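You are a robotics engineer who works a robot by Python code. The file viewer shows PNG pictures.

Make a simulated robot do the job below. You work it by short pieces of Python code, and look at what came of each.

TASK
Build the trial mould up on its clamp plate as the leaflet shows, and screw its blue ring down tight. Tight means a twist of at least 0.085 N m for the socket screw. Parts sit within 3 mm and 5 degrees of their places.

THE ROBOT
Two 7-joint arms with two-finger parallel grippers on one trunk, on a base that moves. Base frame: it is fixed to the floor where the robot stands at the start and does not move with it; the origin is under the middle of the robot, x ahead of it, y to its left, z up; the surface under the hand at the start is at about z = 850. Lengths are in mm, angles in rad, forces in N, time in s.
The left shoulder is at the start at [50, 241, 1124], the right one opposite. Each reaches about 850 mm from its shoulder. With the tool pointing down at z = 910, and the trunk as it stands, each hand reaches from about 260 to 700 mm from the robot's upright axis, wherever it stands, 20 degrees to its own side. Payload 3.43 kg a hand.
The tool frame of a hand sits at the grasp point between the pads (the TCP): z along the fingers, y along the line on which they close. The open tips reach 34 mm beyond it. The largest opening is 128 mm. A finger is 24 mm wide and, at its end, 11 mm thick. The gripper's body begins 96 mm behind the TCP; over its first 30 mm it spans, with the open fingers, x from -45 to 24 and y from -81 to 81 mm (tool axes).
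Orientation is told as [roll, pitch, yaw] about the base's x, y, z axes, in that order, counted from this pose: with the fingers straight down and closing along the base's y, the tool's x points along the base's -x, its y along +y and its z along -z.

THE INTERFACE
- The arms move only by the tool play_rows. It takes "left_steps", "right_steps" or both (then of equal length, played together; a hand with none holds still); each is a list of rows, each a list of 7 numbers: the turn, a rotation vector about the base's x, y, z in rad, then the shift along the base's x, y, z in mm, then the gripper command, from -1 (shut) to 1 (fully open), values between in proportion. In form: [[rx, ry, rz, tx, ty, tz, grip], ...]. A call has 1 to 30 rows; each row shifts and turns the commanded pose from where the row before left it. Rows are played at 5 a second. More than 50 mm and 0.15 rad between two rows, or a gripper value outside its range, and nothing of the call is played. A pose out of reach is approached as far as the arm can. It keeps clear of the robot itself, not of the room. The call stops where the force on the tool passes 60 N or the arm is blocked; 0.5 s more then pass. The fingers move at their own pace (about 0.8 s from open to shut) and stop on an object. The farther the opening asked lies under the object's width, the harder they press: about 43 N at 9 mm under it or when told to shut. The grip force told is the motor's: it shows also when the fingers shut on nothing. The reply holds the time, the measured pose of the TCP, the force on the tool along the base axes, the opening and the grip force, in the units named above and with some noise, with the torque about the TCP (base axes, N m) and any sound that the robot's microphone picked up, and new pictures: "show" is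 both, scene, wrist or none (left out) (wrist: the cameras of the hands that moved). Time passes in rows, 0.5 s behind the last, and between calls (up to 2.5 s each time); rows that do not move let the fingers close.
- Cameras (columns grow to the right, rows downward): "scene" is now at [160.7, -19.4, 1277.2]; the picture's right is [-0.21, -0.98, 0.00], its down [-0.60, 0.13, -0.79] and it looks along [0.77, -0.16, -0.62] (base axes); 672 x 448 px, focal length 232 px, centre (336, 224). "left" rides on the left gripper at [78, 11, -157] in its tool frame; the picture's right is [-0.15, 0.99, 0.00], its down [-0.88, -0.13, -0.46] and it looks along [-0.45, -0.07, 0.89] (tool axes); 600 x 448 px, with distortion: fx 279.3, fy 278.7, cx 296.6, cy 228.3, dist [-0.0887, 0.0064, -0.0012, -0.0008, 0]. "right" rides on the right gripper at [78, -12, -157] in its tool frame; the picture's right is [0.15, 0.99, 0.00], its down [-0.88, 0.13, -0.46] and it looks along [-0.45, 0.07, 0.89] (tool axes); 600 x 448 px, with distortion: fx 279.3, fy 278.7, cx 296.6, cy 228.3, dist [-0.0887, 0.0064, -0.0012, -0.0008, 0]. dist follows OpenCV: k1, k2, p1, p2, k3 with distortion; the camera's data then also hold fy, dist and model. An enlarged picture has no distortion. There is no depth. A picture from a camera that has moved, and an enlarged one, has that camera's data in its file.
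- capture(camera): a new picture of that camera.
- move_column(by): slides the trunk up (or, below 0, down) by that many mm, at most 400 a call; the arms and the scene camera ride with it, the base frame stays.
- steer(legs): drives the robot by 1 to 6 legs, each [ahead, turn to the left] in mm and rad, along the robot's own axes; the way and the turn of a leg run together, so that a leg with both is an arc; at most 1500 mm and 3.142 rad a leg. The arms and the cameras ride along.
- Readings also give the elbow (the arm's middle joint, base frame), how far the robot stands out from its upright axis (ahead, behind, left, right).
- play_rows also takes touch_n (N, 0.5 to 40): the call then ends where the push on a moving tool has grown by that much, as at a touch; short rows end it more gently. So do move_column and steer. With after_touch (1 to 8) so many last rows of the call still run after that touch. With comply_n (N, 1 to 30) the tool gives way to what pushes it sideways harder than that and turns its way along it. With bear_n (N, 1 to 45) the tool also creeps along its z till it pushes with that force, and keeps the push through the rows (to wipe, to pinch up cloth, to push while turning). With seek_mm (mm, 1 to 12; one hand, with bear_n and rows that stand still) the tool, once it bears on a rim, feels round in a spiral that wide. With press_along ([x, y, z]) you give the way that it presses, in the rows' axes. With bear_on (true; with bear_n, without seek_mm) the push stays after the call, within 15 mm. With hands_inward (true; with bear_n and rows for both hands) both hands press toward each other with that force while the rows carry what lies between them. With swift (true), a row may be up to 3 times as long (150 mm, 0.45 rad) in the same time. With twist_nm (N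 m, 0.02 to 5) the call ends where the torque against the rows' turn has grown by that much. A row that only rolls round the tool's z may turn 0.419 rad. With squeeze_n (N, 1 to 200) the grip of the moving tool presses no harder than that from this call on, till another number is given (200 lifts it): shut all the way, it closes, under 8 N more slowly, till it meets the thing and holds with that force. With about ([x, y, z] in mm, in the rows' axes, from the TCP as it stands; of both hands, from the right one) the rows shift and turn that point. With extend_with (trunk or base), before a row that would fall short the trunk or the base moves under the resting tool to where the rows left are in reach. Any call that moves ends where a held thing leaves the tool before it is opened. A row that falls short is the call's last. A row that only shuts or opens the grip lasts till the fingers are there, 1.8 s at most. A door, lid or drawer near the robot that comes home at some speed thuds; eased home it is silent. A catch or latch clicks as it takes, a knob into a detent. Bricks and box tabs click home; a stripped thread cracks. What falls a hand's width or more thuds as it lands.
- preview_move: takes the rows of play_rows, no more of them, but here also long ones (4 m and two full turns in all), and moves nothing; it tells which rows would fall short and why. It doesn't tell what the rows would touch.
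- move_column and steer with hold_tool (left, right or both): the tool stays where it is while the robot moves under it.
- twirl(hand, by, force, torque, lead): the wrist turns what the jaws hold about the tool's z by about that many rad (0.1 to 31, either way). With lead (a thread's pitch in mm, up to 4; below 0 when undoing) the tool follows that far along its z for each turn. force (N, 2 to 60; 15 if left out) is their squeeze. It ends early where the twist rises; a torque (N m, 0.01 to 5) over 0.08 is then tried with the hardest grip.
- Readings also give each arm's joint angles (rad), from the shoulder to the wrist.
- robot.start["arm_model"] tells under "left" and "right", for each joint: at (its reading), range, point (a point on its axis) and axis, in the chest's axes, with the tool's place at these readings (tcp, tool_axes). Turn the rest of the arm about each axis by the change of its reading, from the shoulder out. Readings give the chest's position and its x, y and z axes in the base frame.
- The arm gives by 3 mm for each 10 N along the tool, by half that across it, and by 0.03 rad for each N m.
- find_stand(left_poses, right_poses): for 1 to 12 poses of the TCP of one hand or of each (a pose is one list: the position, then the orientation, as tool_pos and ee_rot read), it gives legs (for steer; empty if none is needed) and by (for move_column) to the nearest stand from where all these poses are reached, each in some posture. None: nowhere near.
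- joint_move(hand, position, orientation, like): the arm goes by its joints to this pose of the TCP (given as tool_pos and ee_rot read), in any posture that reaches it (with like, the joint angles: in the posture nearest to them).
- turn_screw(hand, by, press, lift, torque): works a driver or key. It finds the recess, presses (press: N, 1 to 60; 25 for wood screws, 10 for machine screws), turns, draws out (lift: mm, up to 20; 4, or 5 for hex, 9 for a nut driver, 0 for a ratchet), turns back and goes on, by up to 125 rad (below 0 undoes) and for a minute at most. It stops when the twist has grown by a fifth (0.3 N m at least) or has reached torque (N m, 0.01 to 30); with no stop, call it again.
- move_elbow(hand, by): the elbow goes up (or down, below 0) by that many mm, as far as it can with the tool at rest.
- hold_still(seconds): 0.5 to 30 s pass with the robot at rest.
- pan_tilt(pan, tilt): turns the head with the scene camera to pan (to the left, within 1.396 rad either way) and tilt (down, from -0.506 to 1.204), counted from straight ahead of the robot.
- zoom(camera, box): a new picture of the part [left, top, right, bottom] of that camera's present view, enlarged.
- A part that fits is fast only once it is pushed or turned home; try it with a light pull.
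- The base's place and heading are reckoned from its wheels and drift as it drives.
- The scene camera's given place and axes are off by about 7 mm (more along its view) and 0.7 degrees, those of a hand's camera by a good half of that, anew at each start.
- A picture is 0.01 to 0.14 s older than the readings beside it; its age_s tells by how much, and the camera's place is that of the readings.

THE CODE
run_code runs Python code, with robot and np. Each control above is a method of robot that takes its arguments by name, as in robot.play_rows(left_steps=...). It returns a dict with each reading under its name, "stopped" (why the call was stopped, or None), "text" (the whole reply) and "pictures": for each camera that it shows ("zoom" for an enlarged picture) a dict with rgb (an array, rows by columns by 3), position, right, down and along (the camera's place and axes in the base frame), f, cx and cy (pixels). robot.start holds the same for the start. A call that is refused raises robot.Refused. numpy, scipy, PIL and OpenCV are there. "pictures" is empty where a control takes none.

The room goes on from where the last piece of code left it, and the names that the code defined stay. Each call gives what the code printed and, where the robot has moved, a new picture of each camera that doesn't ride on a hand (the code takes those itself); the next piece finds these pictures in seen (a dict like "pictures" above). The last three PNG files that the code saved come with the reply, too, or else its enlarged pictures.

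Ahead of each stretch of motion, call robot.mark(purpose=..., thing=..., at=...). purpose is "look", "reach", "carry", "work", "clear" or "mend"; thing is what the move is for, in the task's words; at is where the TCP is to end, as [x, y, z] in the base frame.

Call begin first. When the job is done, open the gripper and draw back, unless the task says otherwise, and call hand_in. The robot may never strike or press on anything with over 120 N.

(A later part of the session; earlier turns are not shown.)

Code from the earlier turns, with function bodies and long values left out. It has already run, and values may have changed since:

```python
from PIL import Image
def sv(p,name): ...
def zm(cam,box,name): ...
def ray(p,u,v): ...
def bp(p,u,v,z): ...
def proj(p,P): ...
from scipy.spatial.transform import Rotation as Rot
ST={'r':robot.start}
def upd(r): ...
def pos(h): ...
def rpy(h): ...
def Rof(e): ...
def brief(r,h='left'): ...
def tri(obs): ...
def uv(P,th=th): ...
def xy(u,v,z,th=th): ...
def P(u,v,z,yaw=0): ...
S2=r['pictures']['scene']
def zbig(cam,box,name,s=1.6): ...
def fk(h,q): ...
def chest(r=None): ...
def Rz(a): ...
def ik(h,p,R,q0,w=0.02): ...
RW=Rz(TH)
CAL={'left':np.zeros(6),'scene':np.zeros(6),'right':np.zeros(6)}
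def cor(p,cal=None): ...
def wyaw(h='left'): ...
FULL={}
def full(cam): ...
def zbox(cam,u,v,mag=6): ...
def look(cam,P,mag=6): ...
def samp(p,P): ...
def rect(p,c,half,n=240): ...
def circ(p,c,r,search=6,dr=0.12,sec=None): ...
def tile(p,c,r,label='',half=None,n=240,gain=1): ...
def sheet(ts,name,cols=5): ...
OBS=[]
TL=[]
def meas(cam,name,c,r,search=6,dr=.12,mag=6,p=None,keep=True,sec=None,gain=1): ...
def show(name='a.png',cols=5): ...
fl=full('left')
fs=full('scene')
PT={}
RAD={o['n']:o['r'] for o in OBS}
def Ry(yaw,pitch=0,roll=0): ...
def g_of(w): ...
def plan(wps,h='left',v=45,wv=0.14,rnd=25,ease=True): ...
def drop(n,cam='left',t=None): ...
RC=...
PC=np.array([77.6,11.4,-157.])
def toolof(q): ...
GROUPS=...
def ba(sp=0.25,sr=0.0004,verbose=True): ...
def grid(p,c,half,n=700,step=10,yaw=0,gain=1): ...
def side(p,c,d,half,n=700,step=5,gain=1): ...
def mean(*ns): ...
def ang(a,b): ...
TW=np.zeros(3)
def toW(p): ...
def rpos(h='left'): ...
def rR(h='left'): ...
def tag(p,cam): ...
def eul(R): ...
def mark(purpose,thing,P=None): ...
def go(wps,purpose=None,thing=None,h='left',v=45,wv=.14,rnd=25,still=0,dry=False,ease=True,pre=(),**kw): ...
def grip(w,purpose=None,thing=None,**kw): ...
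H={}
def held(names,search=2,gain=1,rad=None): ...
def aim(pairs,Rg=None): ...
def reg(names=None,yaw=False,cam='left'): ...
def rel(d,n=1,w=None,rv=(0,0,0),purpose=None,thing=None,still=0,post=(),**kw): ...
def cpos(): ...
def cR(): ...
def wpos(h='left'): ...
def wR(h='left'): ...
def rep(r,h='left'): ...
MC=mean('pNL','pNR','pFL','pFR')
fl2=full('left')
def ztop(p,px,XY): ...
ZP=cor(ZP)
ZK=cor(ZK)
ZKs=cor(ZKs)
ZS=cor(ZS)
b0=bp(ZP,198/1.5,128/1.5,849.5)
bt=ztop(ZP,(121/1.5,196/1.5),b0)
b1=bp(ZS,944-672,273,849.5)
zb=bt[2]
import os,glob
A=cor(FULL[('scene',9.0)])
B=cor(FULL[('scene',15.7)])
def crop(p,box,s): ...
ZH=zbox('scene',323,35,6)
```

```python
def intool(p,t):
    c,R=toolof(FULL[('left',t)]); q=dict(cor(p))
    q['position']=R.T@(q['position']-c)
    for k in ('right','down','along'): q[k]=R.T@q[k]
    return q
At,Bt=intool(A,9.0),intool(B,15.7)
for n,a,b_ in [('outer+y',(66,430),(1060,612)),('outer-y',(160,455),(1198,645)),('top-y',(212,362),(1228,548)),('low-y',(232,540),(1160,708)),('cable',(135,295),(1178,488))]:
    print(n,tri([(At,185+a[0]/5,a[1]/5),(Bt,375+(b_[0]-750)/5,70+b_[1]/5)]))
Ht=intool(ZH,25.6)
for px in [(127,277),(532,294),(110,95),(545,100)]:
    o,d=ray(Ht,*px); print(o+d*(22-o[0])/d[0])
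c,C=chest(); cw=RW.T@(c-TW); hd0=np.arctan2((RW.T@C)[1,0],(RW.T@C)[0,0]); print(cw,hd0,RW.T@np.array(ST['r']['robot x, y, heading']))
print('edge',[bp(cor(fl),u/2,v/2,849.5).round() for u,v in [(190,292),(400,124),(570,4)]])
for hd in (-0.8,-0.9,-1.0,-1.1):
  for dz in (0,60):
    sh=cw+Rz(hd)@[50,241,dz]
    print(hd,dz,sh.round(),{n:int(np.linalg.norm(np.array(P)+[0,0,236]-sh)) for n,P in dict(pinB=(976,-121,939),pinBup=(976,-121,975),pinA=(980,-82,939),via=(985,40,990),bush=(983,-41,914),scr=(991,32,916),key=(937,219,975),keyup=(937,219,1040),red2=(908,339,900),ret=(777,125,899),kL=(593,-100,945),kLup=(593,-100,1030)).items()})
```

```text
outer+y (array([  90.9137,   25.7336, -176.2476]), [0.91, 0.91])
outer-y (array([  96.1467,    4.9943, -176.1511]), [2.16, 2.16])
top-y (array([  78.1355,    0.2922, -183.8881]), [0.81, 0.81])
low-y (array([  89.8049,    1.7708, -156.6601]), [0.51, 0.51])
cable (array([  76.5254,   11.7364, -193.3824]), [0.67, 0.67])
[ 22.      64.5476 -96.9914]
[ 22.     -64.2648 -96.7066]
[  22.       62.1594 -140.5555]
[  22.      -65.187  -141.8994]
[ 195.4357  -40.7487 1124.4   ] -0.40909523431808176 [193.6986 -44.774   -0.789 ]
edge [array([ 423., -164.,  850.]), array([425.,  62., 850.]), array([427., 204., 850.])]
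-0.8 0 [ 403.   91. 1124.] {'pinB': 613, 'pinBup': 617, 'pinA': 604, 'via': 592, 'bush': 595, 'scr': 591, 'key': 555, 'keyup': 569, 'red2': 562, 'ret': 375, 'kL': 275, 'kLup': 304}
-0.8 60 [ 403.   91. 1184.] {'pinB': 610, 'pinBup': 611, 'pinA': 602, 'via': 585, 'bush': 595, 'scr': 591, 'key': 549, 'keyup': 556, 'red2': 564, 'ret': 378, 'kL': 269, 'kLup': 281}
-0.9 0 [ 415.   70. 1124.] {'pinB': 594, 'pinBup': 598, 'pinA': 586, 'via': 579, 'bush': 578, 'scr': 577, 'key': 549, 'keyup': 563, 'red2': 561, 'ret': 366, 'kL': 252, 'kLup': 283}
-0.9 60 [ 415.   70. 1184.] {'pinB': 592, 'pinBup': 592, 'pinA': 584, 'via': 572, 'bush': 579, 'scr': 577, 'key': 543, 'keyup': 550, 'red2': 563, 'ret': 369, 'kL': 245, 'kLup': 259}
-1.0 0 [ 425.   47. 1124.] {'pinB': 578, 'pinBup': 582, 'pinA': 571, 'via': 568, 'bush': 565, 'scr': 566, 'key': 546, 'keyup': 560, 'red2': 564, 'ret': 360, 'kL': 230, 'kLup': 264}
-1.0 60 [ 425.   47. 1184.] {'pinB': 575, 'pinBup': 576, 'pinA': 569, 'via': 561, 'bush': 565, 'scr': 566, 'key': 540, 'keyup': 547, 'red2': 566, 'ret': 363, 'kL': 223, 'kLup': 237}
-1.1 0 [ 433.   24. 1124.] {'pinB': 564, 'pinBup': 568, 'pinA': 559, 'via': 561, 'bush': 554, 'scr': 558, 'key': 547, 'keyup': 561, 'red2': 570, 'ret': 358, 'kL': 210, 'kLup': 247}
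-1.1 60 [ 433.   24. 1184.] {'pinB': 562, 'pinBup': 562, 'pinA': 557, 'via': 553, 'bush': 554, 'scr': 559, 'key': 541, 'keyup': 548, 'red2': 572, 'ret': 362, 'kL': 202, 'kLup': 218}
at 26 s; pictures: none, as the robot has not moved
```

```python
mark('reach','ejector pin')
r=upd(robot.steer(legs=[[0,-0.54]],hold_tool='left')); rep(r); print(r['robot x, y, heading'],r['chest position'],r['stands out'])
sv(full('left'),'a.png')
sv(robot.capture(camera='right')['pictures']['right'],'b.png')
```

```text
t 29.8 | cam [ 881.41   73.13 1034.85] [0.0014 0.003  0.0269] read [ 880.3   71.6 1034.7] [-0.001  0.002  0.028] 
    F [-0.5  0.1 -0.2] T [ 0.   -0.01  0.02] w 26.0 gf 0.1 q [ 2.3   1.43 -1.93  1.38 -1.54  1.95 -2.35] elb [ 668.  251. 1162.] chz 1123.9
    cut short: leg 1
[168.6, -111.0, -1.213] [166.6, -110.0, 1123.9] [443.0, 280.0, 644.0, 548.0]
at 30 s; pictures: scene, a.png, b.png
```

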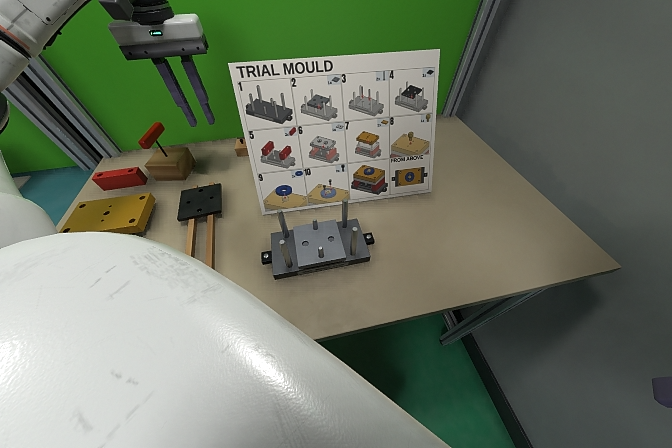

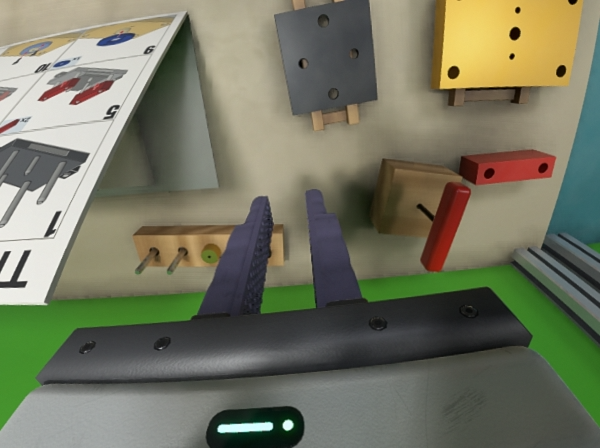

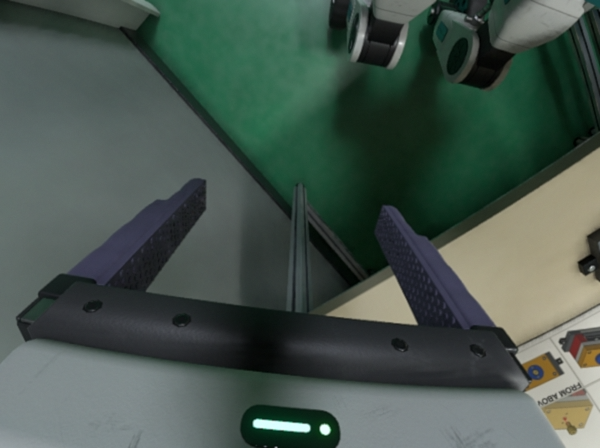

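```python
print(r['stopped']); print([k for k in r.keys()])
mark('reach','ejector pin')
r=upd(robot.move_column(by=60,hold_tool='left')); rep(r); print(r['robot x, y, heading'],r['chest position'])
for P,y in (((976,-121,939),-0.15),((980,-82,939),-0.15)):
    go([((960,45,1000),-0.05,26),((P[0],P[1],978),y,26),(P,y,26)],dry=True)
```

```text
None
['stopped', 'text', 't', 'left_tool_pos', 'left_ee_rot', 'left_wrist_force', 'left_ft_torque', 'left_grip_width', 'left_finger_force', 'left_joint angles', 'left_elbow', 'right_tool_pos', 'right_ee_rot', 'right_wrist_force', 'right_ft_torque', 'right_grip_width', 'right_finger_force', 'right_joint angles', 'right_elbow', 'trunk travel left (down, up)', 'robot x, y, heading', 'stands out', 'chest position', 'chest axes', 'head pan, tilt', 'cut short', 'pictures']
t 31.3 | cam [ 880.33   71.58 1034.21] [0.0018 0.0047 0.0284] read [ 880.1   71.8 1034.2] [0.001 0.004 0.028] 
    F [ 1.  -0.6 -1.4] T [-0.02 -0.01  0.03] w 26.0 gf 0.0 q [ 2.23  1.5  -2.    1.45 -1.55  1.81 -2.33] elb [ 664.  265. 1201.] chz 1184.1
[168.6, -111.0, -1.213] [166.8, -110.9, 1184.1]
8 rows: every row is in reach
7 rows: every row is in reach
at 31 s; pictures: scene
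```

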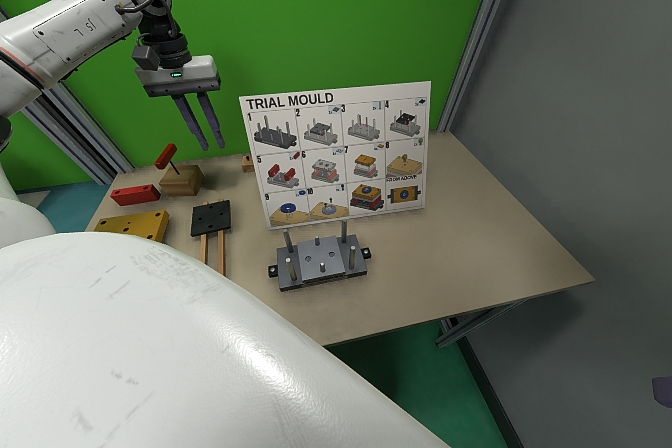

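```python
for n in ['pNL','pNR','pFL','pFR','gN','gF','kL','kR','reN','reF','caFR','caC','r2R']:
    c=meas('scene',n,PT[n],RAD[n],7,.06); print('   d',(c-PT[n]).round(2))
for n in ['reN','reF','caFR','caC','r2R','r2L']:
    c=meas('left',n,PT[n],RAD[n],7,.06); print('   d',(c-PT[n]).round(2))
show('a.png',7)
Ds=reg(cam='scene',yaw=True); Dl=reg(cam='left',yaw=True)
```

```text
scene pNL [560.08 -66.88 947.45] r 4.05 in 1.00
   d [ 1.33 -2.32  0.  ]
scene pNR [ 558.43 -191.    947.43] r 4.05 in 1.00
   d [ 0.72 -2.48  0.  ]
scene pFL [630.26 -67.77 947.46] r 4.03 in 0.94
   d [ 1.41 -2.69  0.  ]
scene pFR [ 628.52 -191.92  947.45] r 4.05 in 0.89
   d [ 0.77 -2.82  0.  ]
scene gN [ 560.29 -128.89  906.38] r 3.06 in 1.00
   d [ 0.96 -2.35  0.  ]
scene gF [ 628.43 -129.78  906.39] r 3.02 in 0.99
   d [ 1.07 -2.71  0.  ]
scene kL [ 594.55 -103.1   879.36] r 6.76 in 0.92
   d [ 1.03 -2.53  0.  ]
scene kR [ 594.08 -155.26  879.36] r 6.76 in 0.90
   d [ 0.83 -2.54  0.  ]
scene reN [745.31 119.07 872.53] r 5.32 in 0.76
   d [ 2.48 -3.2   0.  ]
scene reF [813.35 124.35 872.52] r 5.32 in 0.83
   d [ 2.64 -3.57  0.  ]
scene caFR [802.48 245.56 885.88] r 6.24 in 0.83
   d [ 3.04 -3.44  0.  ]
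scene caC [768.81 308.42 885.88] r 6.15 in 0.81
   d [ 3.44 -3.22  0.  ]
scene r2R [912.59 300.24 889.02] r 6.34 in 0.65
   d [ 3.43 -3.96  0.  ]
left reN [742.39 119.21 872.53] r 5.60 in 0.94
   d [-0.45 -3.05  0.  ]
left reF [810.19 124.56 872.52] r 5.63 in 0.94
   d [-0.52 -3.35  0.  ]
left caFR [799.48 245.41 885.88] r 6.32 in 1.00
   d [ 0.04 -3.58  0.  ]
left caC [765.85 308.19 885.88] r 6.22 in 1.00
   d [ 0.47 -3.44  0.  ]
left r2R [909.37 299.89 889.02] r 6.48 in 0.99
   d [ 0.21 -4.31  0.  ]
left r2L [908.55 369.96 889.02] r 6.46 in 1.00
   d [ 0.53 -4.34  0.  ]
reg [-1.8976  4.0607 -0.2937  0.0053] res [0.  0.2 0.1 0.1 0.1 0.1 0.3 0.1 0.1 0.2 0.1 0.1 0.1]
reg [0.8    3.6976 0.5246 0.0051] res [0.1 0.3 0.3 0.2 0.3 0.1]
at 31 s; pictures: a.png
```

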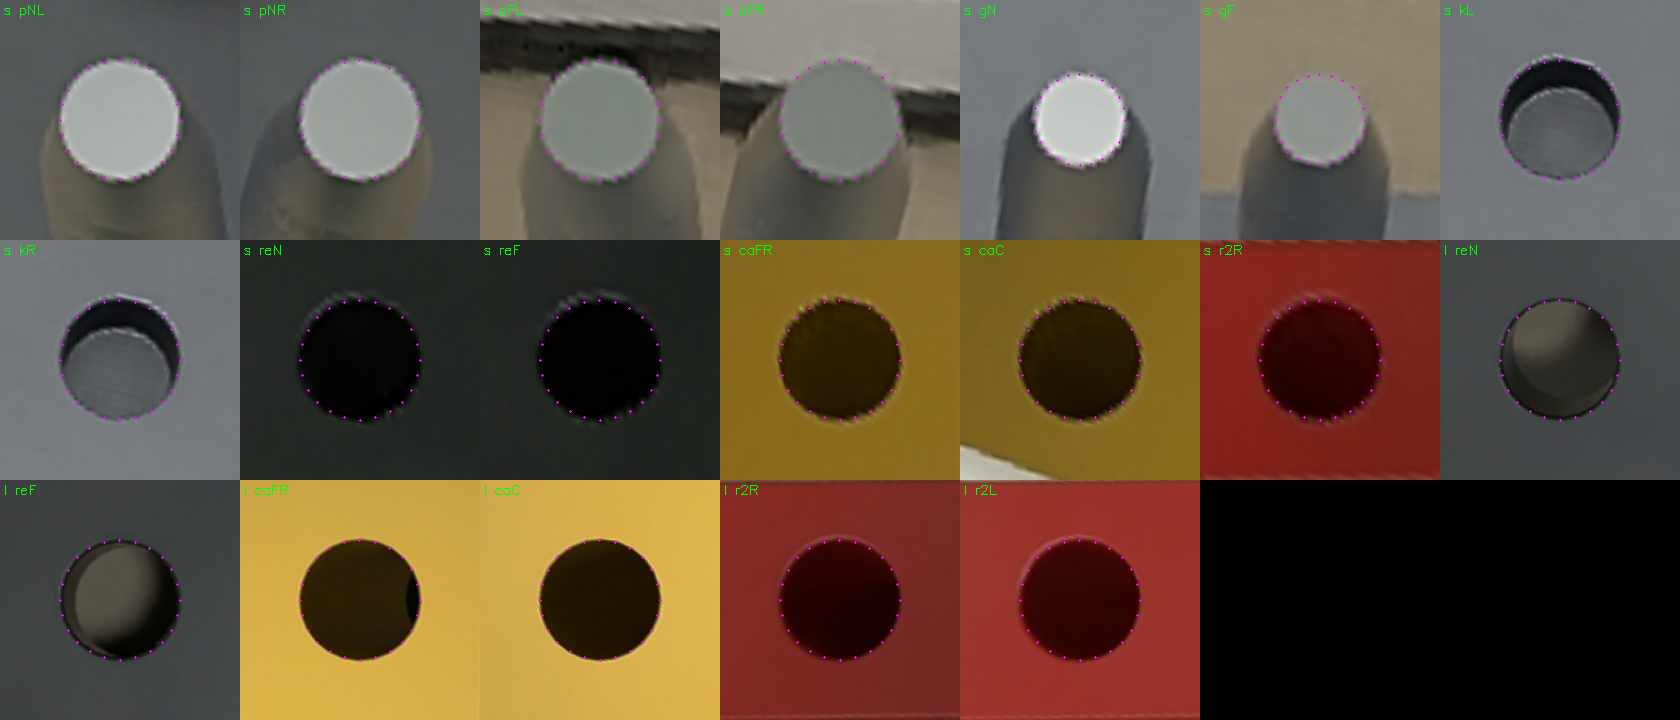

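```python
SOFF=np.zeros(3)
def tag(p,cam):
    q=toW(p); q['cam']=cam; q['t']=ST['r']['t']; q['w']=ST['r']['left_grip_width']
    if cam=='scene': q['p0']=q['p0']+SOFF
    return cor(q)
def nowpics():
    ps={id(o['p']):o['p'] for o in OBS if o['p']['t']==ST['r']['t']}
    ps.update({id(v):v for k,v in FULL.items() if k[1]==ST['r']['t']}); return list(ps.values())
def rebase(D):
    global RW,TW
    c=wpos(); d=np.array([D[0],D[1],0]); Q=Rz(D[3])
    TW=TW+RW@(c-Q.T@(c+d)); RW=RW@Q.T
    for p in nowpics():
        p['p0']=Q@(p['p0']-c)+c+d; p['R0']=Q@p['R0']; p.update(cor(p))
def rescene():
    global SOFF
    D=reg(cam='scene',yaw=True); d=D[:3]+(Rz(D[3])-np.eye(3))@(MC-wpos()); SOFF=SOFF+d; print('SOFF',SOFF)
    for p in nowpics():
        if p['cam']=='scene': p['p0']=p['p0']+d; p.update(cor(p))
rebase(0.7*Dl+0.3*Ds); rescene(); reg(yaw=True)
for n in ('pinA','pinB'): RAD[n]=2.5; meas('left',n,PT[n],2.6,3,.15)
RAD['bush']=11; PT['bush']=meas('left','bush',[982.6,-41,892.6],11,3,.12)
wps=[((960,45,1000),-0.05,26),((980,-82,978),-0.15,26)]
r=go(wps,'reach','ejector pin',v=35,rnd=30)
for n in ('pinA','pinB'): meas('left',n,PT[n],2.6,3,.15)
show('b.png'); sv(full('left'),'a.png')
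```

```text
reg [-1.8882  0.2555 -0.2946  0.0001] res [0.  0.2 0.1 0.1 0.1 0.1 0.3 0.1 0.1 0.2 0.1 0.  0.1]
SOFF [-1.8624  0.219  -0.2946]
reg [ 0.8101 -0.1076  0.5234 -0.    ] res [0.1 0.3 0.3 0.2 0.3 0.1]
left pinA [979.59 -81.83 925.21] r 2.81 in 0.86
left pinB [ 975.98 -121.57  925.13] r 2.79 in 0.88
left bush [982.11 -41.23 892.6 ] r 10.38 in 0.93
t 33.4 | cam [981.85 -82.4  977.4 ] [-0.0024 -0.0022 -0.1535] read [980.  -81.8 977.2] [-0.002 -0.001 -0.156] 
    F [-0.3 -0.2  1. ] T [-0.    0.03 -0.05] w 26.0 gf 0.1 q [ 1.75  0.8  -1.96  0.56 -1.29  1.54 -2.74] elb [ 714.   60. 1217.] chz 1184.0
    err [ 0.65  0.01 -0.73] [-0.0024 -0.0013 -0.0047]
left pinA [982.46 -81.93 925.21] r 2.82 in 1.00
left pinB [ 978.9  -121.82  925.13] r 2.82 in 1.00
at 33 s; pictures: scene, b.png, a.png
```

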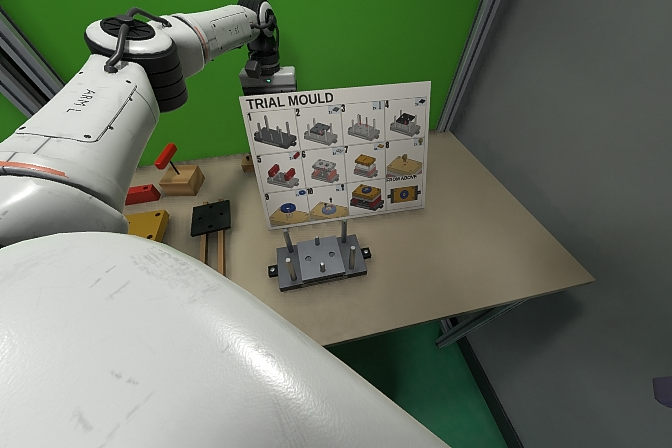

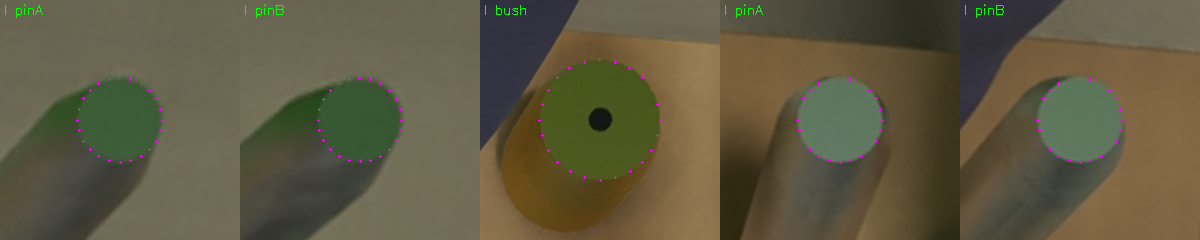

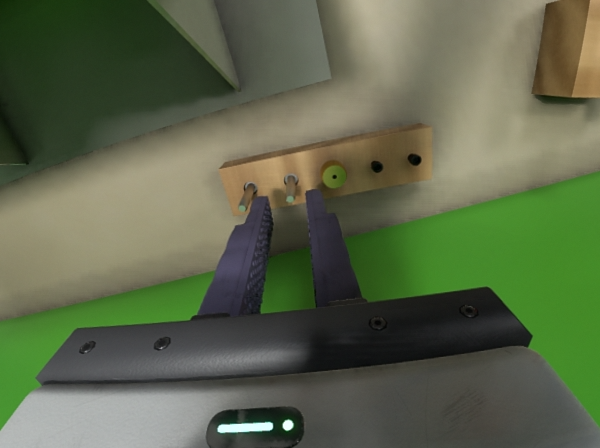

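```python
f=full('left'); foot=bp(f,238,88,852); o,d=ray(f,192,2); print('rib',foot,o+d*(foot[1]+1-o[1])/d[1])
meas('left','bush',PT['bush']+[3,0,0],10.5,3,.08)
for n in ('pinAh','pinBh'): RAD[n]=6.7; meas('left',n,PT[n]+[3,0,0],6.7,3,.08,keep=True)
for n,px in (('scrA',(416,160)),('scrB',(377,167))): PT[n]=meas('left',n,bp(f,*px,887),4.5,2,.15,gain=3); RAD[n]=OBS[-1]['r']
for n in ('pinAh','pinBh','pinA','pinB','bush'): meas('left',n,PT[n],RAD[n] if n not in('pinA','pinB','bush') else {'bush':10.4}.get(n,2.8),2,.06,p=cor(ZP))
show('a.png')
GROUPS+=[['pinA','pinB'],['pinAh','pinBh']]
q1=look('left',PT['pinAh']+[0,0,15]); q2=look('left',(PT['scrA']+PT['scrB'])/2)
Image.fromarray(np.clip(np.hstack([q1['rgb'][:446],q2['rgb'][:446]])*1.5,0,255).astype(np.uint8)).resize((1800,669),Image.LANCZOS).save('b.png')
ba(sp=0.8,sr=0.0015,verbose=False)
for n in ('pinA','pinAh','pinB','pinBh','bush'): print(n,PT[n])
D=reg(['pinA','pinB','pinAh','pinBh','bush']); print(cpos()+D[:3])
```

```text
rib [ 890.6734 -104.8523  852.    ] [ 833.8644 -103.8523  912.9829]
left bush [985.56 -42.15 892.6 ] r 10.41 in 0.96
left pinAh [982.62 -81.96 876.63] r 6.83 in 0.74
left pinBh [ 979.03 -121.84  876.63] r 6.85 in 0.74
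left scrA [993.5   33.24 887.  ] r 4.75 in 0.82
left scrB [990.16  -1.92 887.  ] r 4.91 in 0.85
left pinAh [980.26 -81.58 876.63] r 6.81 in 0.76
left pinBh [ 976.7  -121.37  876.63] r 6.82 in 0.82
left pinA [980.21 -81.67 925.21] r 2.81 in 0.89
left pinB [ 976.66 -121.45  925.13] r 2.79 in 0.89
left bush [982.71 -40.98 892.6 ] r 10.41 in 0.92
cal [[3.74, -3.08, -0.67], [-5.97, -10.17, -0.51]] [[-4.1, 10.3, -5.7], [2.6, -9.3, -0.1]] sd [0.34 0.36 1.  ] [1.4 1.5 1.2] fp [0.0093 0.8844 0.005 ] rms 0.038 tip 1.7
bad []
pinA [981.5445 -82.6035 924.5192]
pinAh [981.7924 -82.7026 875.4106]
pinB [ 977.9397 -122.5194  924.5155]
pinBh [ 978.2055 -122.7143  875.4102]
bush [985.3042 -42.6743 889.7554]
reg [-1.0891 -0.6096 -0.3039 -0.    ] res [0.1 0.1 0.  0.1 0.1]
[980.7597 -83.0124 977.0969]
at 33 s; pictures: a.png, b.png
```

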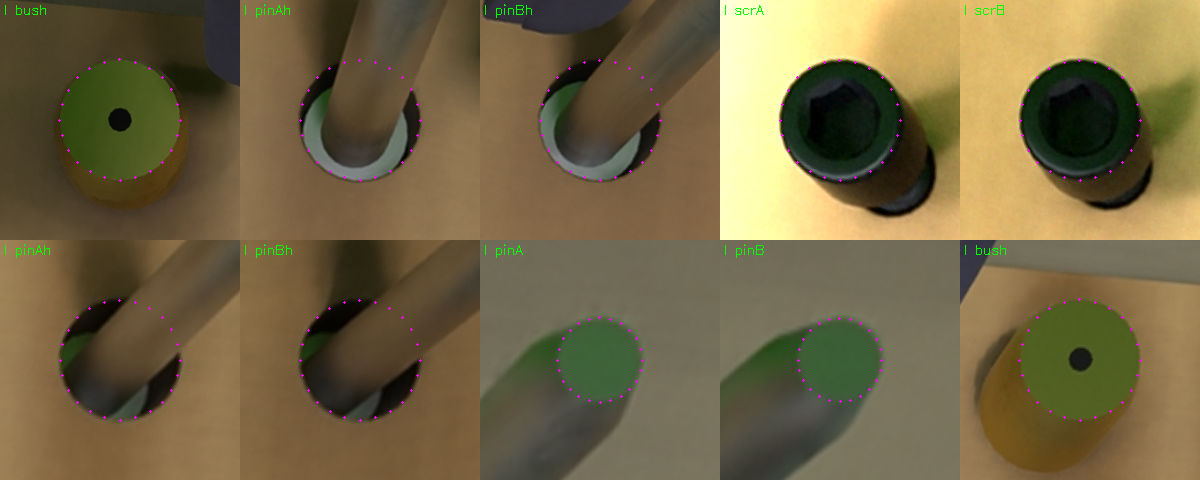

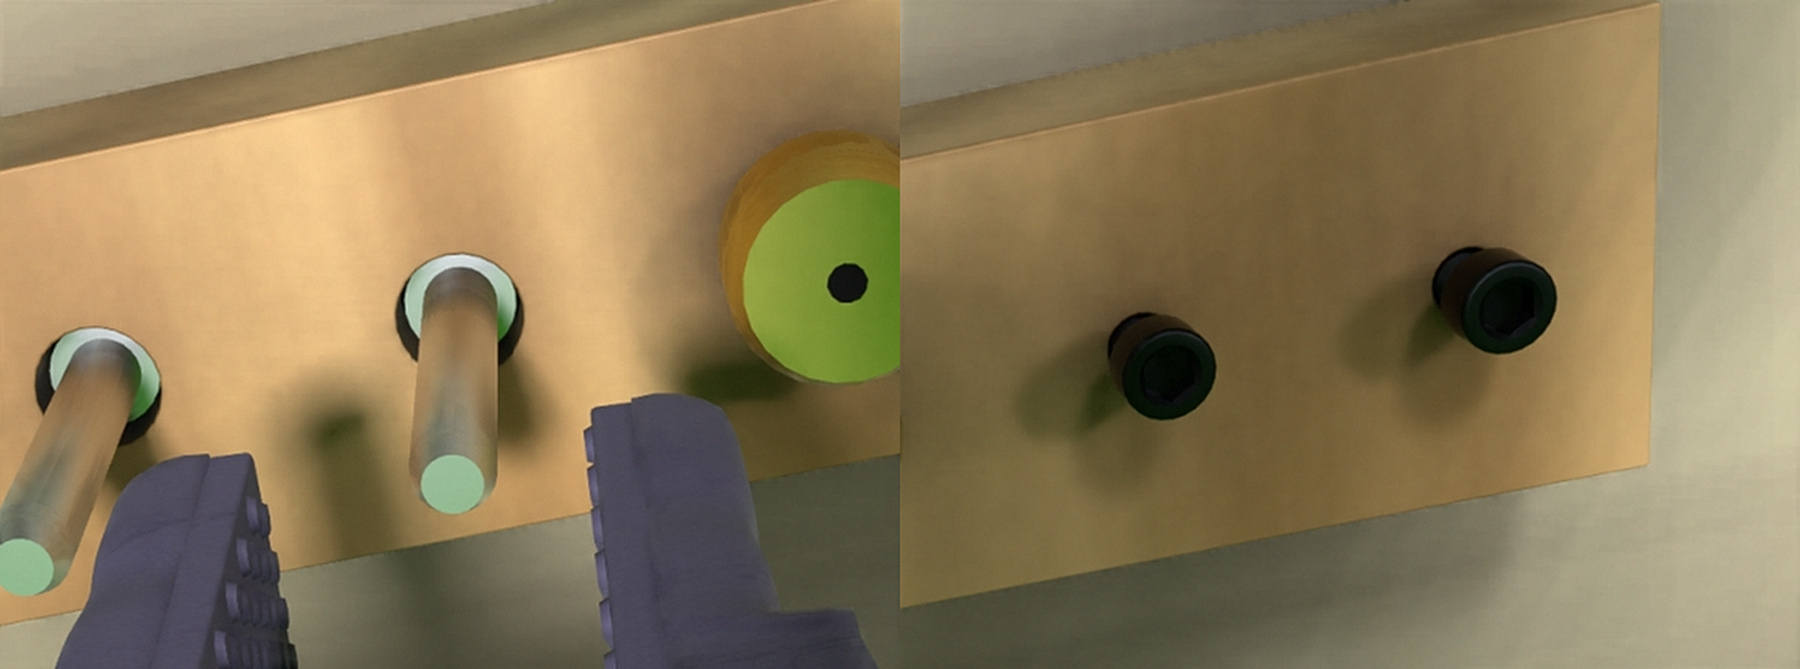

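```python
def tpos(D): return cpos()+D[:3]
def off(D): return wpos()-tpos(D)     # add to a true target to get a planning target
T=np.r_[PT['pinA'][:2]+[0.1,0],939]+off(D)
r=go([(T,-0.155,22)],'reach','ejector pin',v=16)
for n in ('pinA','pinAh'): meas('left',n,PT[n],{'pinA':2.8}.get(n,6.8),3,.06)
D=reg(['pinA','pinAh']); print(tpos(D),cR().T@(PT['pinA']-tpos(D)))
show('a.png')
```

```text
t 34.6 | cam [982.78 -80.73 939.29] [-0.0026 -0.002  -0.155 ] read [982.8 -81.5 940.3] [-0.002 -0.001 -0.156] 
    F [ 0.5  0.6 -0.2] T [-0.02 -0.01  0.01] w 23.1 gf 0.0 q [ 1.67  0.8  -1.95  0.56 -1.28  1.47 -2.74] elb [ 719.   59. 1199.] chz 1184.0
    err [1.26 0.35 0.77] [-0.0025 -0.0011 -0.0004]
left pinA [981.67 -81.01 924.52] r 2.84 in 0.93
left pinAh [981.96 -81.08 875.41] r 6.87 in 0.74
reg [-0.2095 -1.5723  0.1557  0.    ] res [0.1 0.2]
[982.5677 -82.3043 939.4432] [ 0.995  -0.4153 14.9231]
at 35 s; pictures: scene, a.png
```

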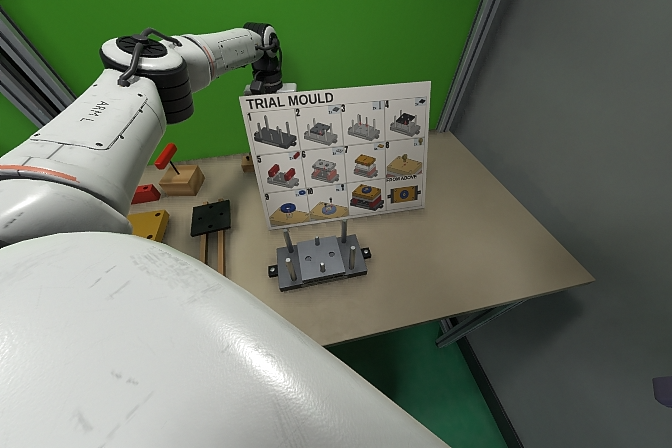

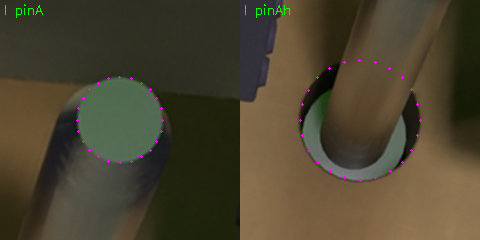

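```python
r=grip(0,'reach','ejector pin',squeeze_n=22)
c=meas('left','pinTop',PT['pinA']-D[:3],2.83,3,.05,keep=False); H['pinTop']=cR().T@(c-cpos()); print(H['pinTop']); RAD['pinTop']=2.83
p0=wpos(); K=PT['kR']
wps=[((p0[0],p0[1],988),None,0),((950,50,1010),-0.05,0),((800,75,1035),0,0),((680,10,1040),0,0),((K[0]+1,K[1],1040),0,0),((K[0]+1,K[1],958),0,0)]
go(wps,dry=True); show('a.png')
```

```text
t 35.7 | cam [982.86 -80.8  939.34] [-0.0028 -0.0026 -0.1552] read [982.9 -81.6 940.4] [-0.002 -0.002 -0.156] 
    F [ 0.3 -0.4  0.1] T [-0.01 -0.    0.01] w 6.8 gf 25.3 q [ 1.67  0.8  -1.95  0.56 -1.28  1.47 -2.74] elb [ 719.   59. 1199.] chz 1184.0
    left_mean force: [0.02, -0.18, -0.03]
left pinTop [981.85 -80.75 924.36] r 2.80 in 0.78
[ 1.0496 -0.0629 14.9726]
18 rows: every row is in reach
at 36 s; pictures: scene, a.png
```

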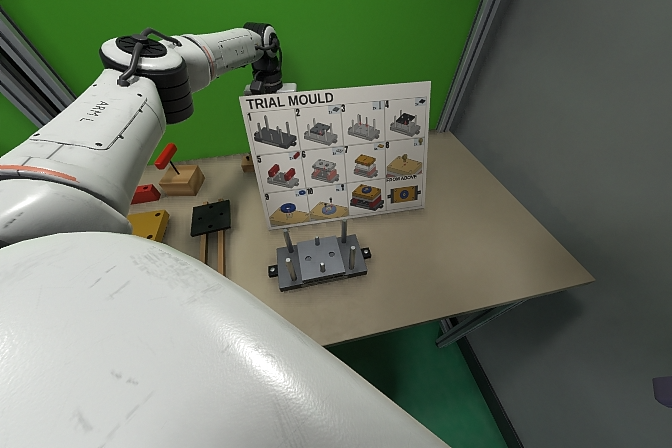

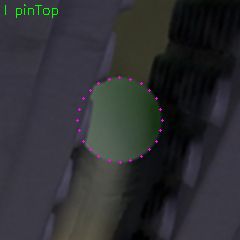

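```python
def boxpts(x,y,z,s=10):
    g=np.meshgrid(*[np.linspace(a,b,max(2,int((b-a)/s)+1)) for a,b in (x,y,z)]); return np.stack([k.ravel() for k in g],1)
def handpts(w,load=None):
    P=[boxpts((-24,24),(-max(66,w/2+17),max(66,w/2+17)),(-145,-96)),boxpts((-45,-24),(0,50),(-145,-110)),boxpts((66,98),(-1,28),(-195,-148)),boxpts((-38,38),(-38,38),(-280,-145),19),
       boxpts((-13,13),(w/2,w/2+18),(-96,34)),boxpts((-13,13),(-w/2-18,-w/2),(-96,34))]
    if load is not None: P.append(boxpts(*load))
    return np.vstack(P)
LB=np.array([715,-13,851.]); Le1=np.array([702.7,-437.6,851])-LB; Le2=np.array([864,-19.4,1114])-LB
def dleaf(X):
    A=np.stack([Le1,Le2],1); ab=np.clip(np.linalg.lstsq(A,(X-LB).T,rcond=None)[0],0,1); return np.linalg.norm(X-LB-(A@ab).T,axis=1).min()
def clear(wps,w=None,load=None,**kw):
    rows,_,_,_=plan(wps,**kw); p=wpos(); R=wR(); m=[]
    for row in rows:
        for k in range(4):
            p=p+RW.T@row[3:6]/4; R=Rot.from_rotvec(RW.T@row[:3]/4).as_matrix()@R
            X=handpts(w if w else (row[6]+1)*64,load)@R.T+p; m.append((dleaf(X),1074-X[:,0].max(),*p))
    m=np.array(m); print('leaflet',m[m[:,0].argmin()].round(),'wall',m[:,1].min().round())
PINL=((-6,6),(-6,6),(15,72))
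wps=[((p0[0],p0[1],990),None,0),((950,70,1015),-0.05,0),((800,85,1040),0,0),((680,10,1042),0,0),((K[0]+1,K[1],1042),0,0),((K[0]+1,K[1],958),0,0)]
clear(wps,8,PINL)
r=go(wps,'carry','ejector pin')
sv(full('left'),'a.png')
q1=look('left',K+[0,0,10]); q2=look('scene',K+[0,0,15])
Image.fromarray(np.clip(np.hstack([q1['rgb'][:440],q2['rgb'][:440]])*1.4,0,255).astype(np.uint8)).resize((1908,660),Image.LANCZOS).save('b.png')
```

```text
leaflet [ 22.  40. 982. -78. 969.] wall 39.0
t 40.0 | cam [ 591.11 -152.02  958.88] [ 0.0063 -0.0006 -0.0006] read [ 590.6 -152.2  959.6] [ 0.007 -0.002  0.   ] 
    F [ 0.1 -0.4 -0.7] T [ 0.    0.   -0.01] w 6.8 gf 25.5 q [ 2.05  0.94 -2.06  2.24 -1.41  1.34 -1.1 ] elb [ 704.  113. 1265.] chz 1183.9
    err [-3.68  0.63  1.35] [ 0.0066 -0.0013 -0.0002]
at 40 s; pictures: scene, a.png, b.png
```

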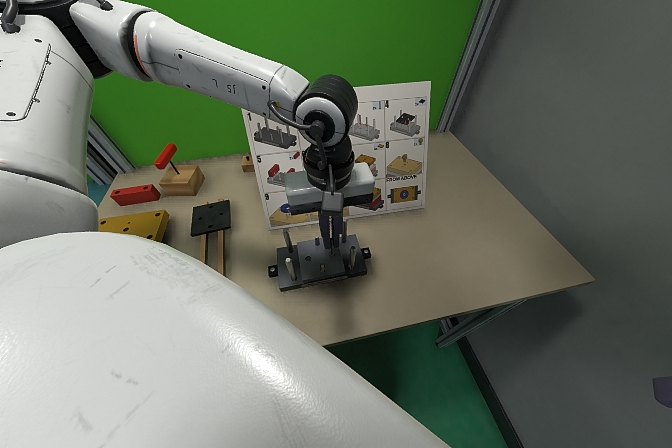

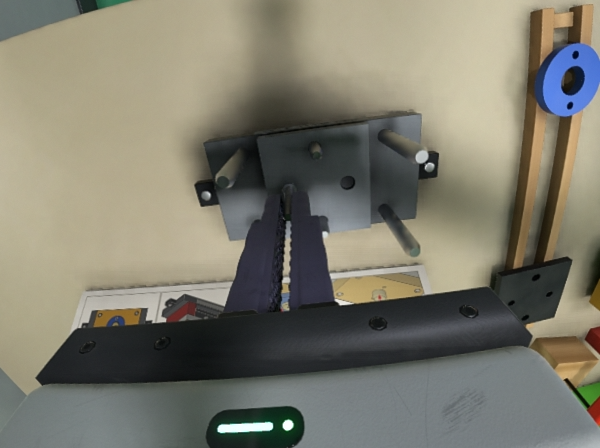

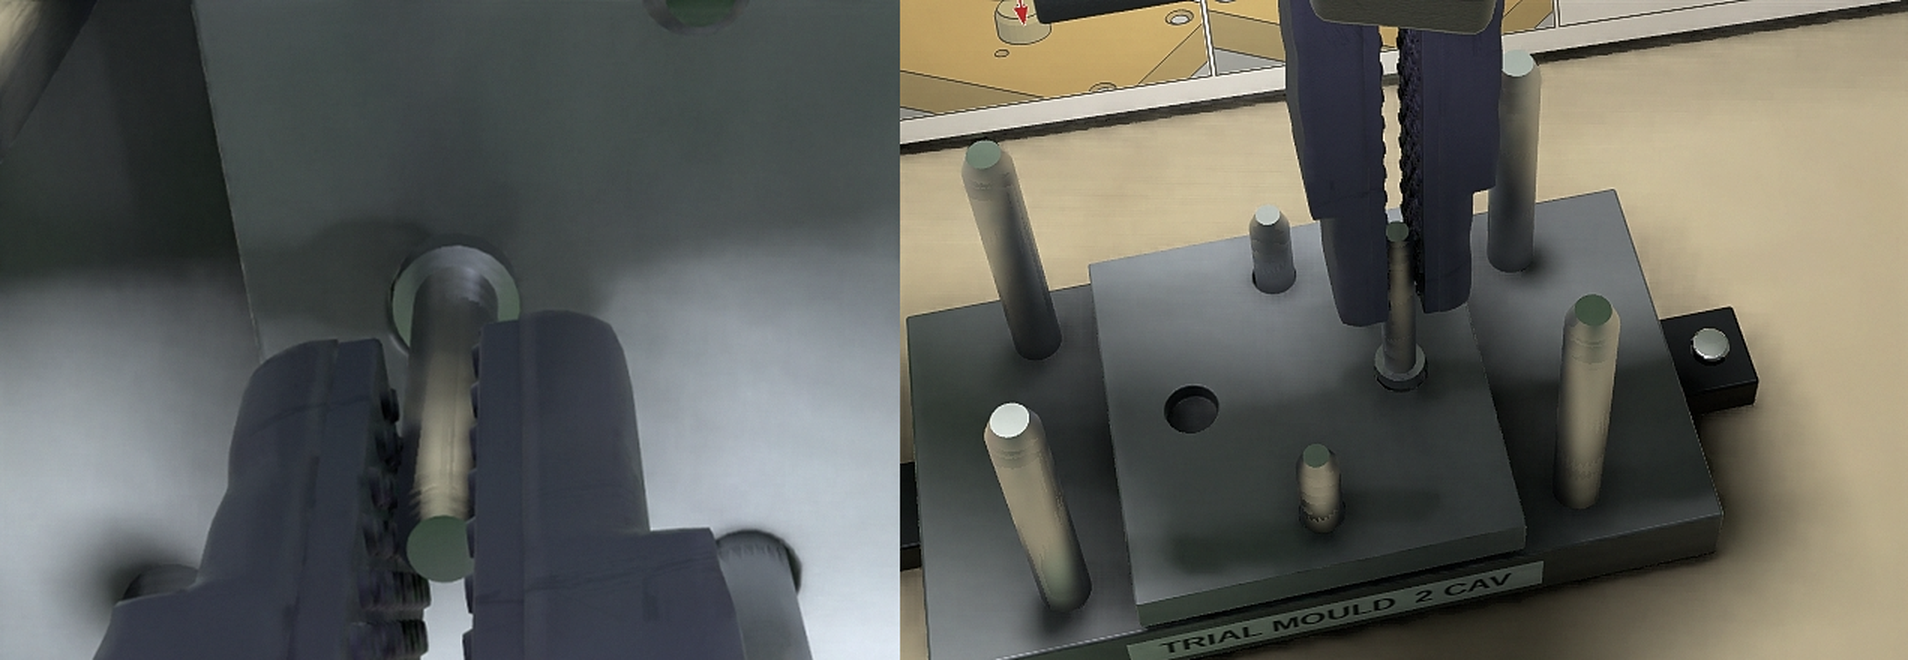

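```python
def mm(cam,names,search=4,gain=1.5,D=None):
    for n in names:
        P=PT[n]-(0 if D is None else D[:3]); meas(cam,n,P,RAD[n],search,.05,gain=gain)
for n in ['pNL','pNR','pFL','pFR']: RAD[n]=4.0
mm('left',['pNL','pNR','pFL','gN','kL']); mm('scene',['pNL','pNR','pFL','gF','kL'])
meas('left','kR',PT['kR'],6.55,2,.03,sec=(1.7,4.4),gain=1.5)
ba(sp=0.8,sr=0.0015,verbose=False); print(PT['kL'],PT['kR'])
D=reg(); print('true',tpos(D)); Ds=reg(cam='scene')
top=cpos()+cR()@H['pinTop']
c=meas('left','pinTop',top,2.83,1,.04,keep=False,gain=1.5); print(cR().T@(c-cpos()))
c2=meas('left','head',top-[0,0,52.5],6,2,.04,keep=False,sec=(1.7,4.5),gain=1.5); print(cR().T@(c2-cpos()),'true',c+D[:3],c2+D[:3])
c3=meas('scene','pinTop',c+D[:3]-Ds[:3],2.83,2,.04,keep=False,gain=1.5); print(c3+Ds[:3])
c4=meas('scene','head',c2+D[:3]-Ds[:3],6,1,.04,keep=False,sec=(1.3,5.0),gain=1.5); print(c4+Ds[:3])
o=[o for o in OBS if o['n']=='pinAh' and o['p']['t']==34.6][0]; pp=cor(o['p'])
c5=meas('left','head0',[981.7,-81.0,924.36-52.5],6,1.5,.04,keep=False,sec=(1.7,4.5),p=pp)
show('a.png',6)
```

```text
left pNL [559.4  -64.2  947.33] r 4.04 in 0.92
left pNR [ 558.35 -188.29  947.31] r 4.00 in 0.86
left pFL [629.49 -64.76 947.34] r 4.01 in 0.93
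left gN [ 559.93 -126.22  906.27] r 3.00 in 0.99
left kL [ 594.18 -100.17  879.09] r 6.67 in 0.82
scene pNL [558.89 -64.45 947.33] r 4.08 in 1.00
scene pNR [ 557.93 -188.53  947.31] r 3.97 in 0.90
scene pFL [629.08 -64.93 947.34] r 4.07 in 0.85
scene gF [ 627.6  -126.97  906.28] r 3.06 in 0.82
scene kL [ 593.83 -100.52  879.09] r 6.63 in 0.89
left kR [ 593.93 -152.21  879.09] r 6.34 in 1.00
cal [[3.7, -3.08, -0.62], [-5.83, -10.24, -0.32]] [[-4.0, 10.5, -6.0], [2.6, -9.7, -0.3]] sd [0.32 0.35 0.98] [1.3 1.4 1.2] fp [0.0054 0.8699 0.0042] rms 0.039 tip 1.7
bad []
[ 593.676  -100.5265  879.3482] [ 593.4598 -152.5865  879.3561]
reg [-0.3539 -0.2861 -0.0543  0.0001] res [0.2 0.3 0.2 0.2 0.1 0.7]
true [ 590.7593 -152.3045  958.8245]
reg [ 0.0231 -0.0337 -0.0984 -0.    ] res [0.1 0.1 0.1 0.  0.1]
left pinTop [ 590.1  -151.98  943.91] r 2.79 in 0.74
[ 1.0245 -0.0545 14.9726]
left head [ 589.58 -151.44  891.41] r 6.01 in 1.00
[ 1.5759  0.1545 67.4746] true [ 589.744  -152.2645  943.8513] [ 589.2249 -151.726   891.3513]
scene pinTop [ 589.78 -152.43  943.95] r 2.72 in 0.58
[ 589.7988 -152.4628  943.8513]
scene head [ 589.02 -151.61  891.45] r 6.05 in 1.00
[ 589.0457 -151.6422  891.3513]
left head0 [982.75 -81.34 871.86] r 6.56 in 0.83
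at 40 s; pictures: a.png
```

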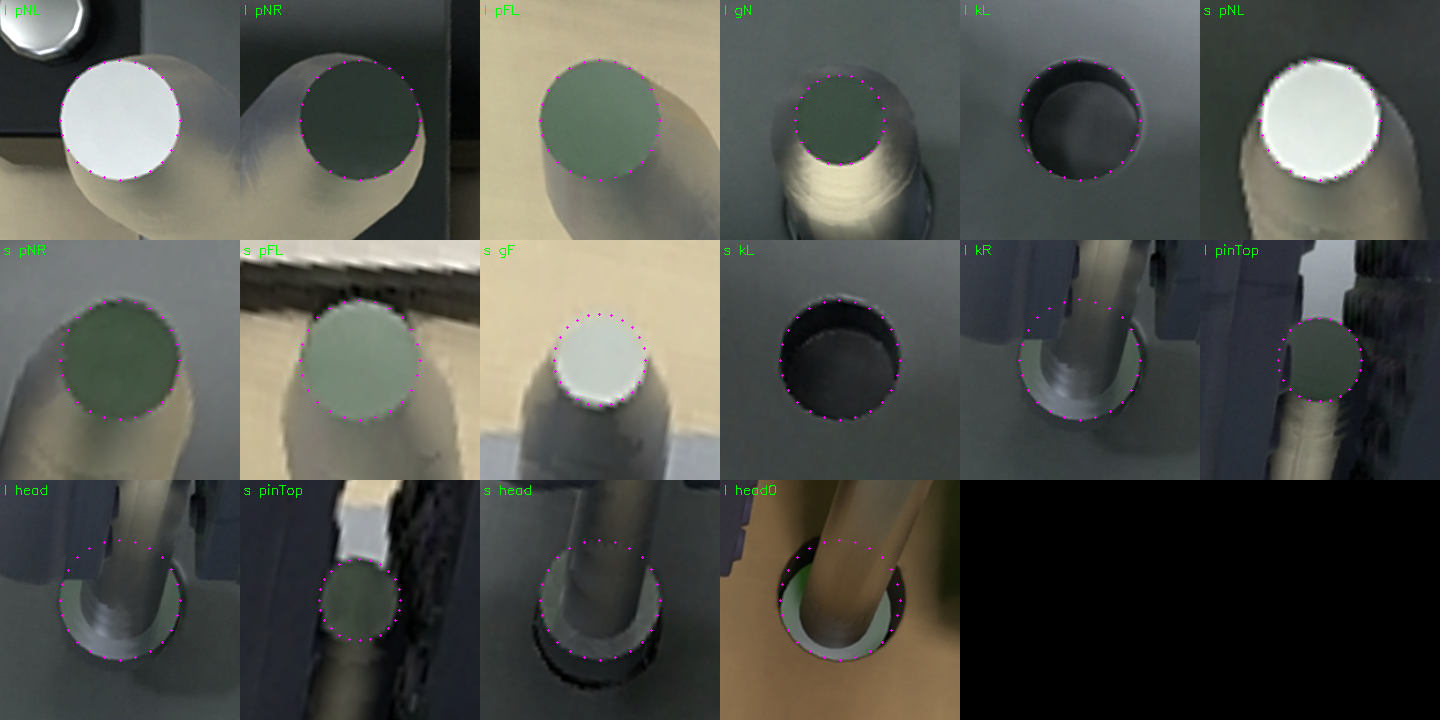

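```python
drop('kR')
for n in ('kL','kR'):
    print(n,[(o['p']['cam'],o['p']['t'],bp(cor(o['p']),*o['px'],880.9)[:2].round(2).tolist()) for o in OBS if o['n']==n])
KL=np.array([593.1,-100.55,880.9]); KR=np.array([592.85,-152.55,880.9])
cam_t=PC+RC@CAL['left'][:3]
h=cR().T@(c2-cpos()); H['head']=cam_t+(h-cam_t)*(68.5-cam_t[2])/(h[2]-cam_t[2]); print(H['head'])
hd=tpos(D)+cR()@H['head']; print(hd)
d=np.r_[(KR-hd)[:2],-3.3]
r=rel(d,2,purpose='carry',thing='ejector pin')
mm('left',['pNL','pNR','pFL','gN']); D=reg(); TL.clear()
hd=tpos(D)+cR()@H['head']; print(hd,KR-hd)
q1=look('left',K+[0,0,10]); q2=look('scene',K+[0,0,15])
def pair(q1,q2,name='a.png',g=1.4): Image.fromarray(np.clip(np.hstack([q1['rgb'][:440],q2['rgb'][:440]])*g,0,255).astype(np.uint8)).resize((int((q1['rgb'].shape[1]+q2['rgb'].shape[1])*1.3),572),Image.LANCZOS).save(name)
pair(q1,q2)
```

```text
kL [('left', 22.4, [593.08, -101.26]), ('scene', 25.6, [592.79, -99.98]), ('scene', 31.3, [592.59, -100.61]), ('left', 40.0, [593.52, -100.47]), ('scene', 40.0, [592.82, -100.55])]
kR [('left', 22.4, [592.8, -152.73]), ('scene', 25.6, [592.61, -151.94]), ('scene', 31.3, [592.43, -152.54])]
[ 1.216   0.0842 68.5   ]
[ 589.5853 -151.7902  890.3257]
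t 40.6 | cam [ 595.78 -152.37  954.95] [0.006  0.0024 0.0007] read [ 595.7 -152.3  957.2] [ 0.004  0.002 -0.001] 
    F [-0.4 -0.3  0.7] T [0.01 0.02 0.  ] w 6.8 gf 25.2 q [ 2.04  0.94 -2.06  2.23 -1.42  1.33 -1.12] elb [ 706.  117. 1264.] chz 1183.9
left pNL [559.57 -63.88 947.25] r 4.03 in 0.97
left pNR [ 558.68 -188.02  947.23] r 4.02 in 0.85
left pFL [629.61 -64.35 947.26] r 4.00 in 0.97
left gN [ 555.69 -125.95  906.19] r 2.61 in 0.53
reg [-0.4124 -0.5872 -0.1436 -0.0001] res [ 1.1  1.4  0.  31.2]
[ 593.9844 -152.4652  886.3088] [-1.1344 -0.0848 -5.4088]
at 41 s; pictures: scene, a.png
```

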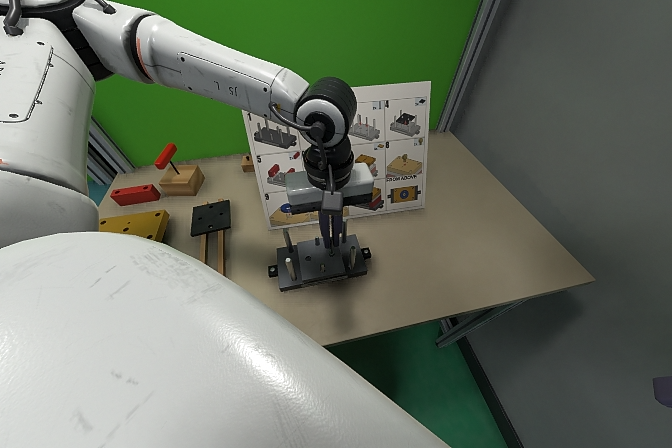

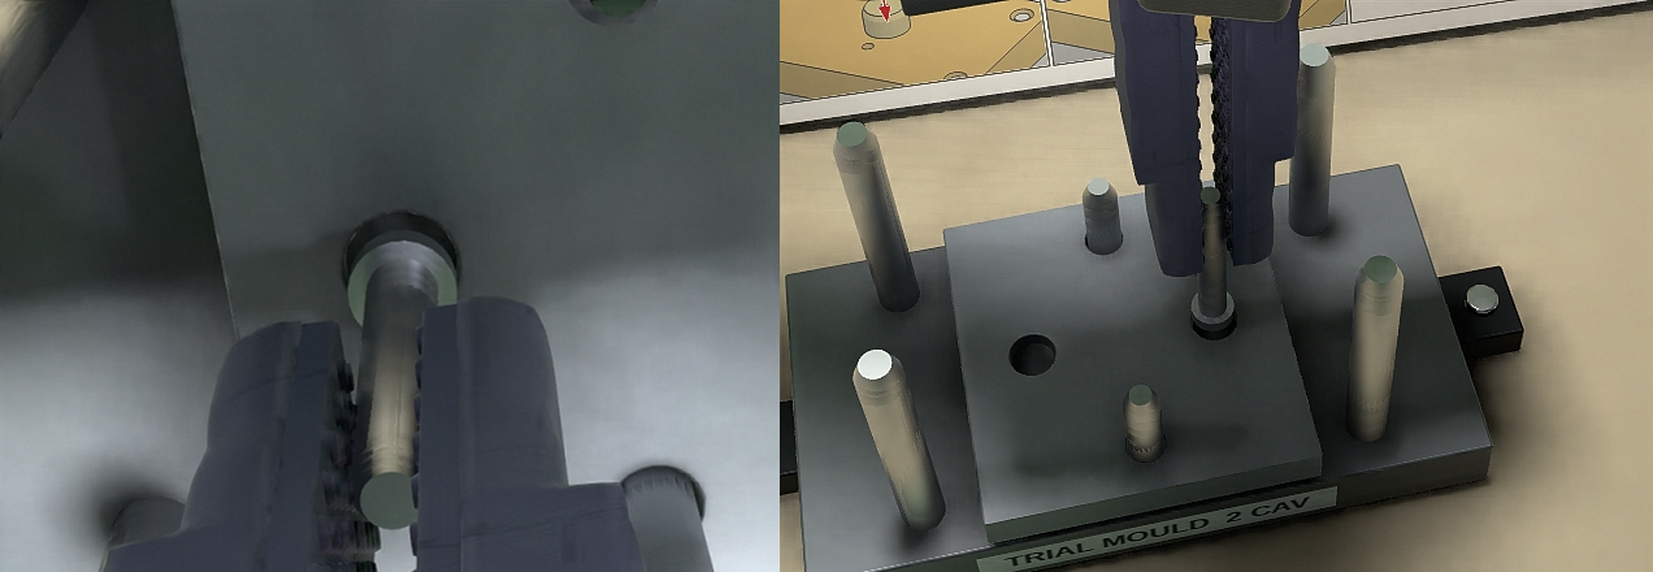

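```python
meas('left','gN',PT['gN']-D[:3],3,1,.04,gain=2); D=reg()
ck=meas('left','kR_',KR-D[:3],6.55,1,0,sec=(1.7,4.6),gain=2,keep=False)
hd=cpos()+cR()@H['head']; ch=meas('left','head',hd,6,1,0,keep=False,sec=(1.7,4.5),gain=2)
print(ck-ch, KR-D[:3]-ch)
ck=meas('scene','kR_',KR,6.6,1,0,sec=(1.7,4.6),gain=2,keep=False); ch=meas('scene','head',hd+D[:3],6,1.5,0,keep=False,sec=(1.3,5),gain=2); print(ck-ch)
show()
```

```text
left gN [ 560.11 -125.93  906.34] r 3.02 in 0.90
reg [-0.5583 -0.6033 -0.0697 -0.0003] res [0.2 0.3 0.4 0.1]
left kR_ [ 593.43 -151.91  880.97] r 6.55 in 0.82
left head [ 594.39 -151.87  886.45] r 6.00 in 0.95
[-0.9574 -0.0426 -5.4828] [-0.9801 -0.0745 -5.4828]
scene kR_ [ 592.66 -152.49  880.9 ] r 6.60 in 0.93
scene head [ 593.9  -152.55  886.38] r 6.00 in 0.93
[-1.2472  0.0573 -5.4828]
at 41 s; pictures: a.png
```

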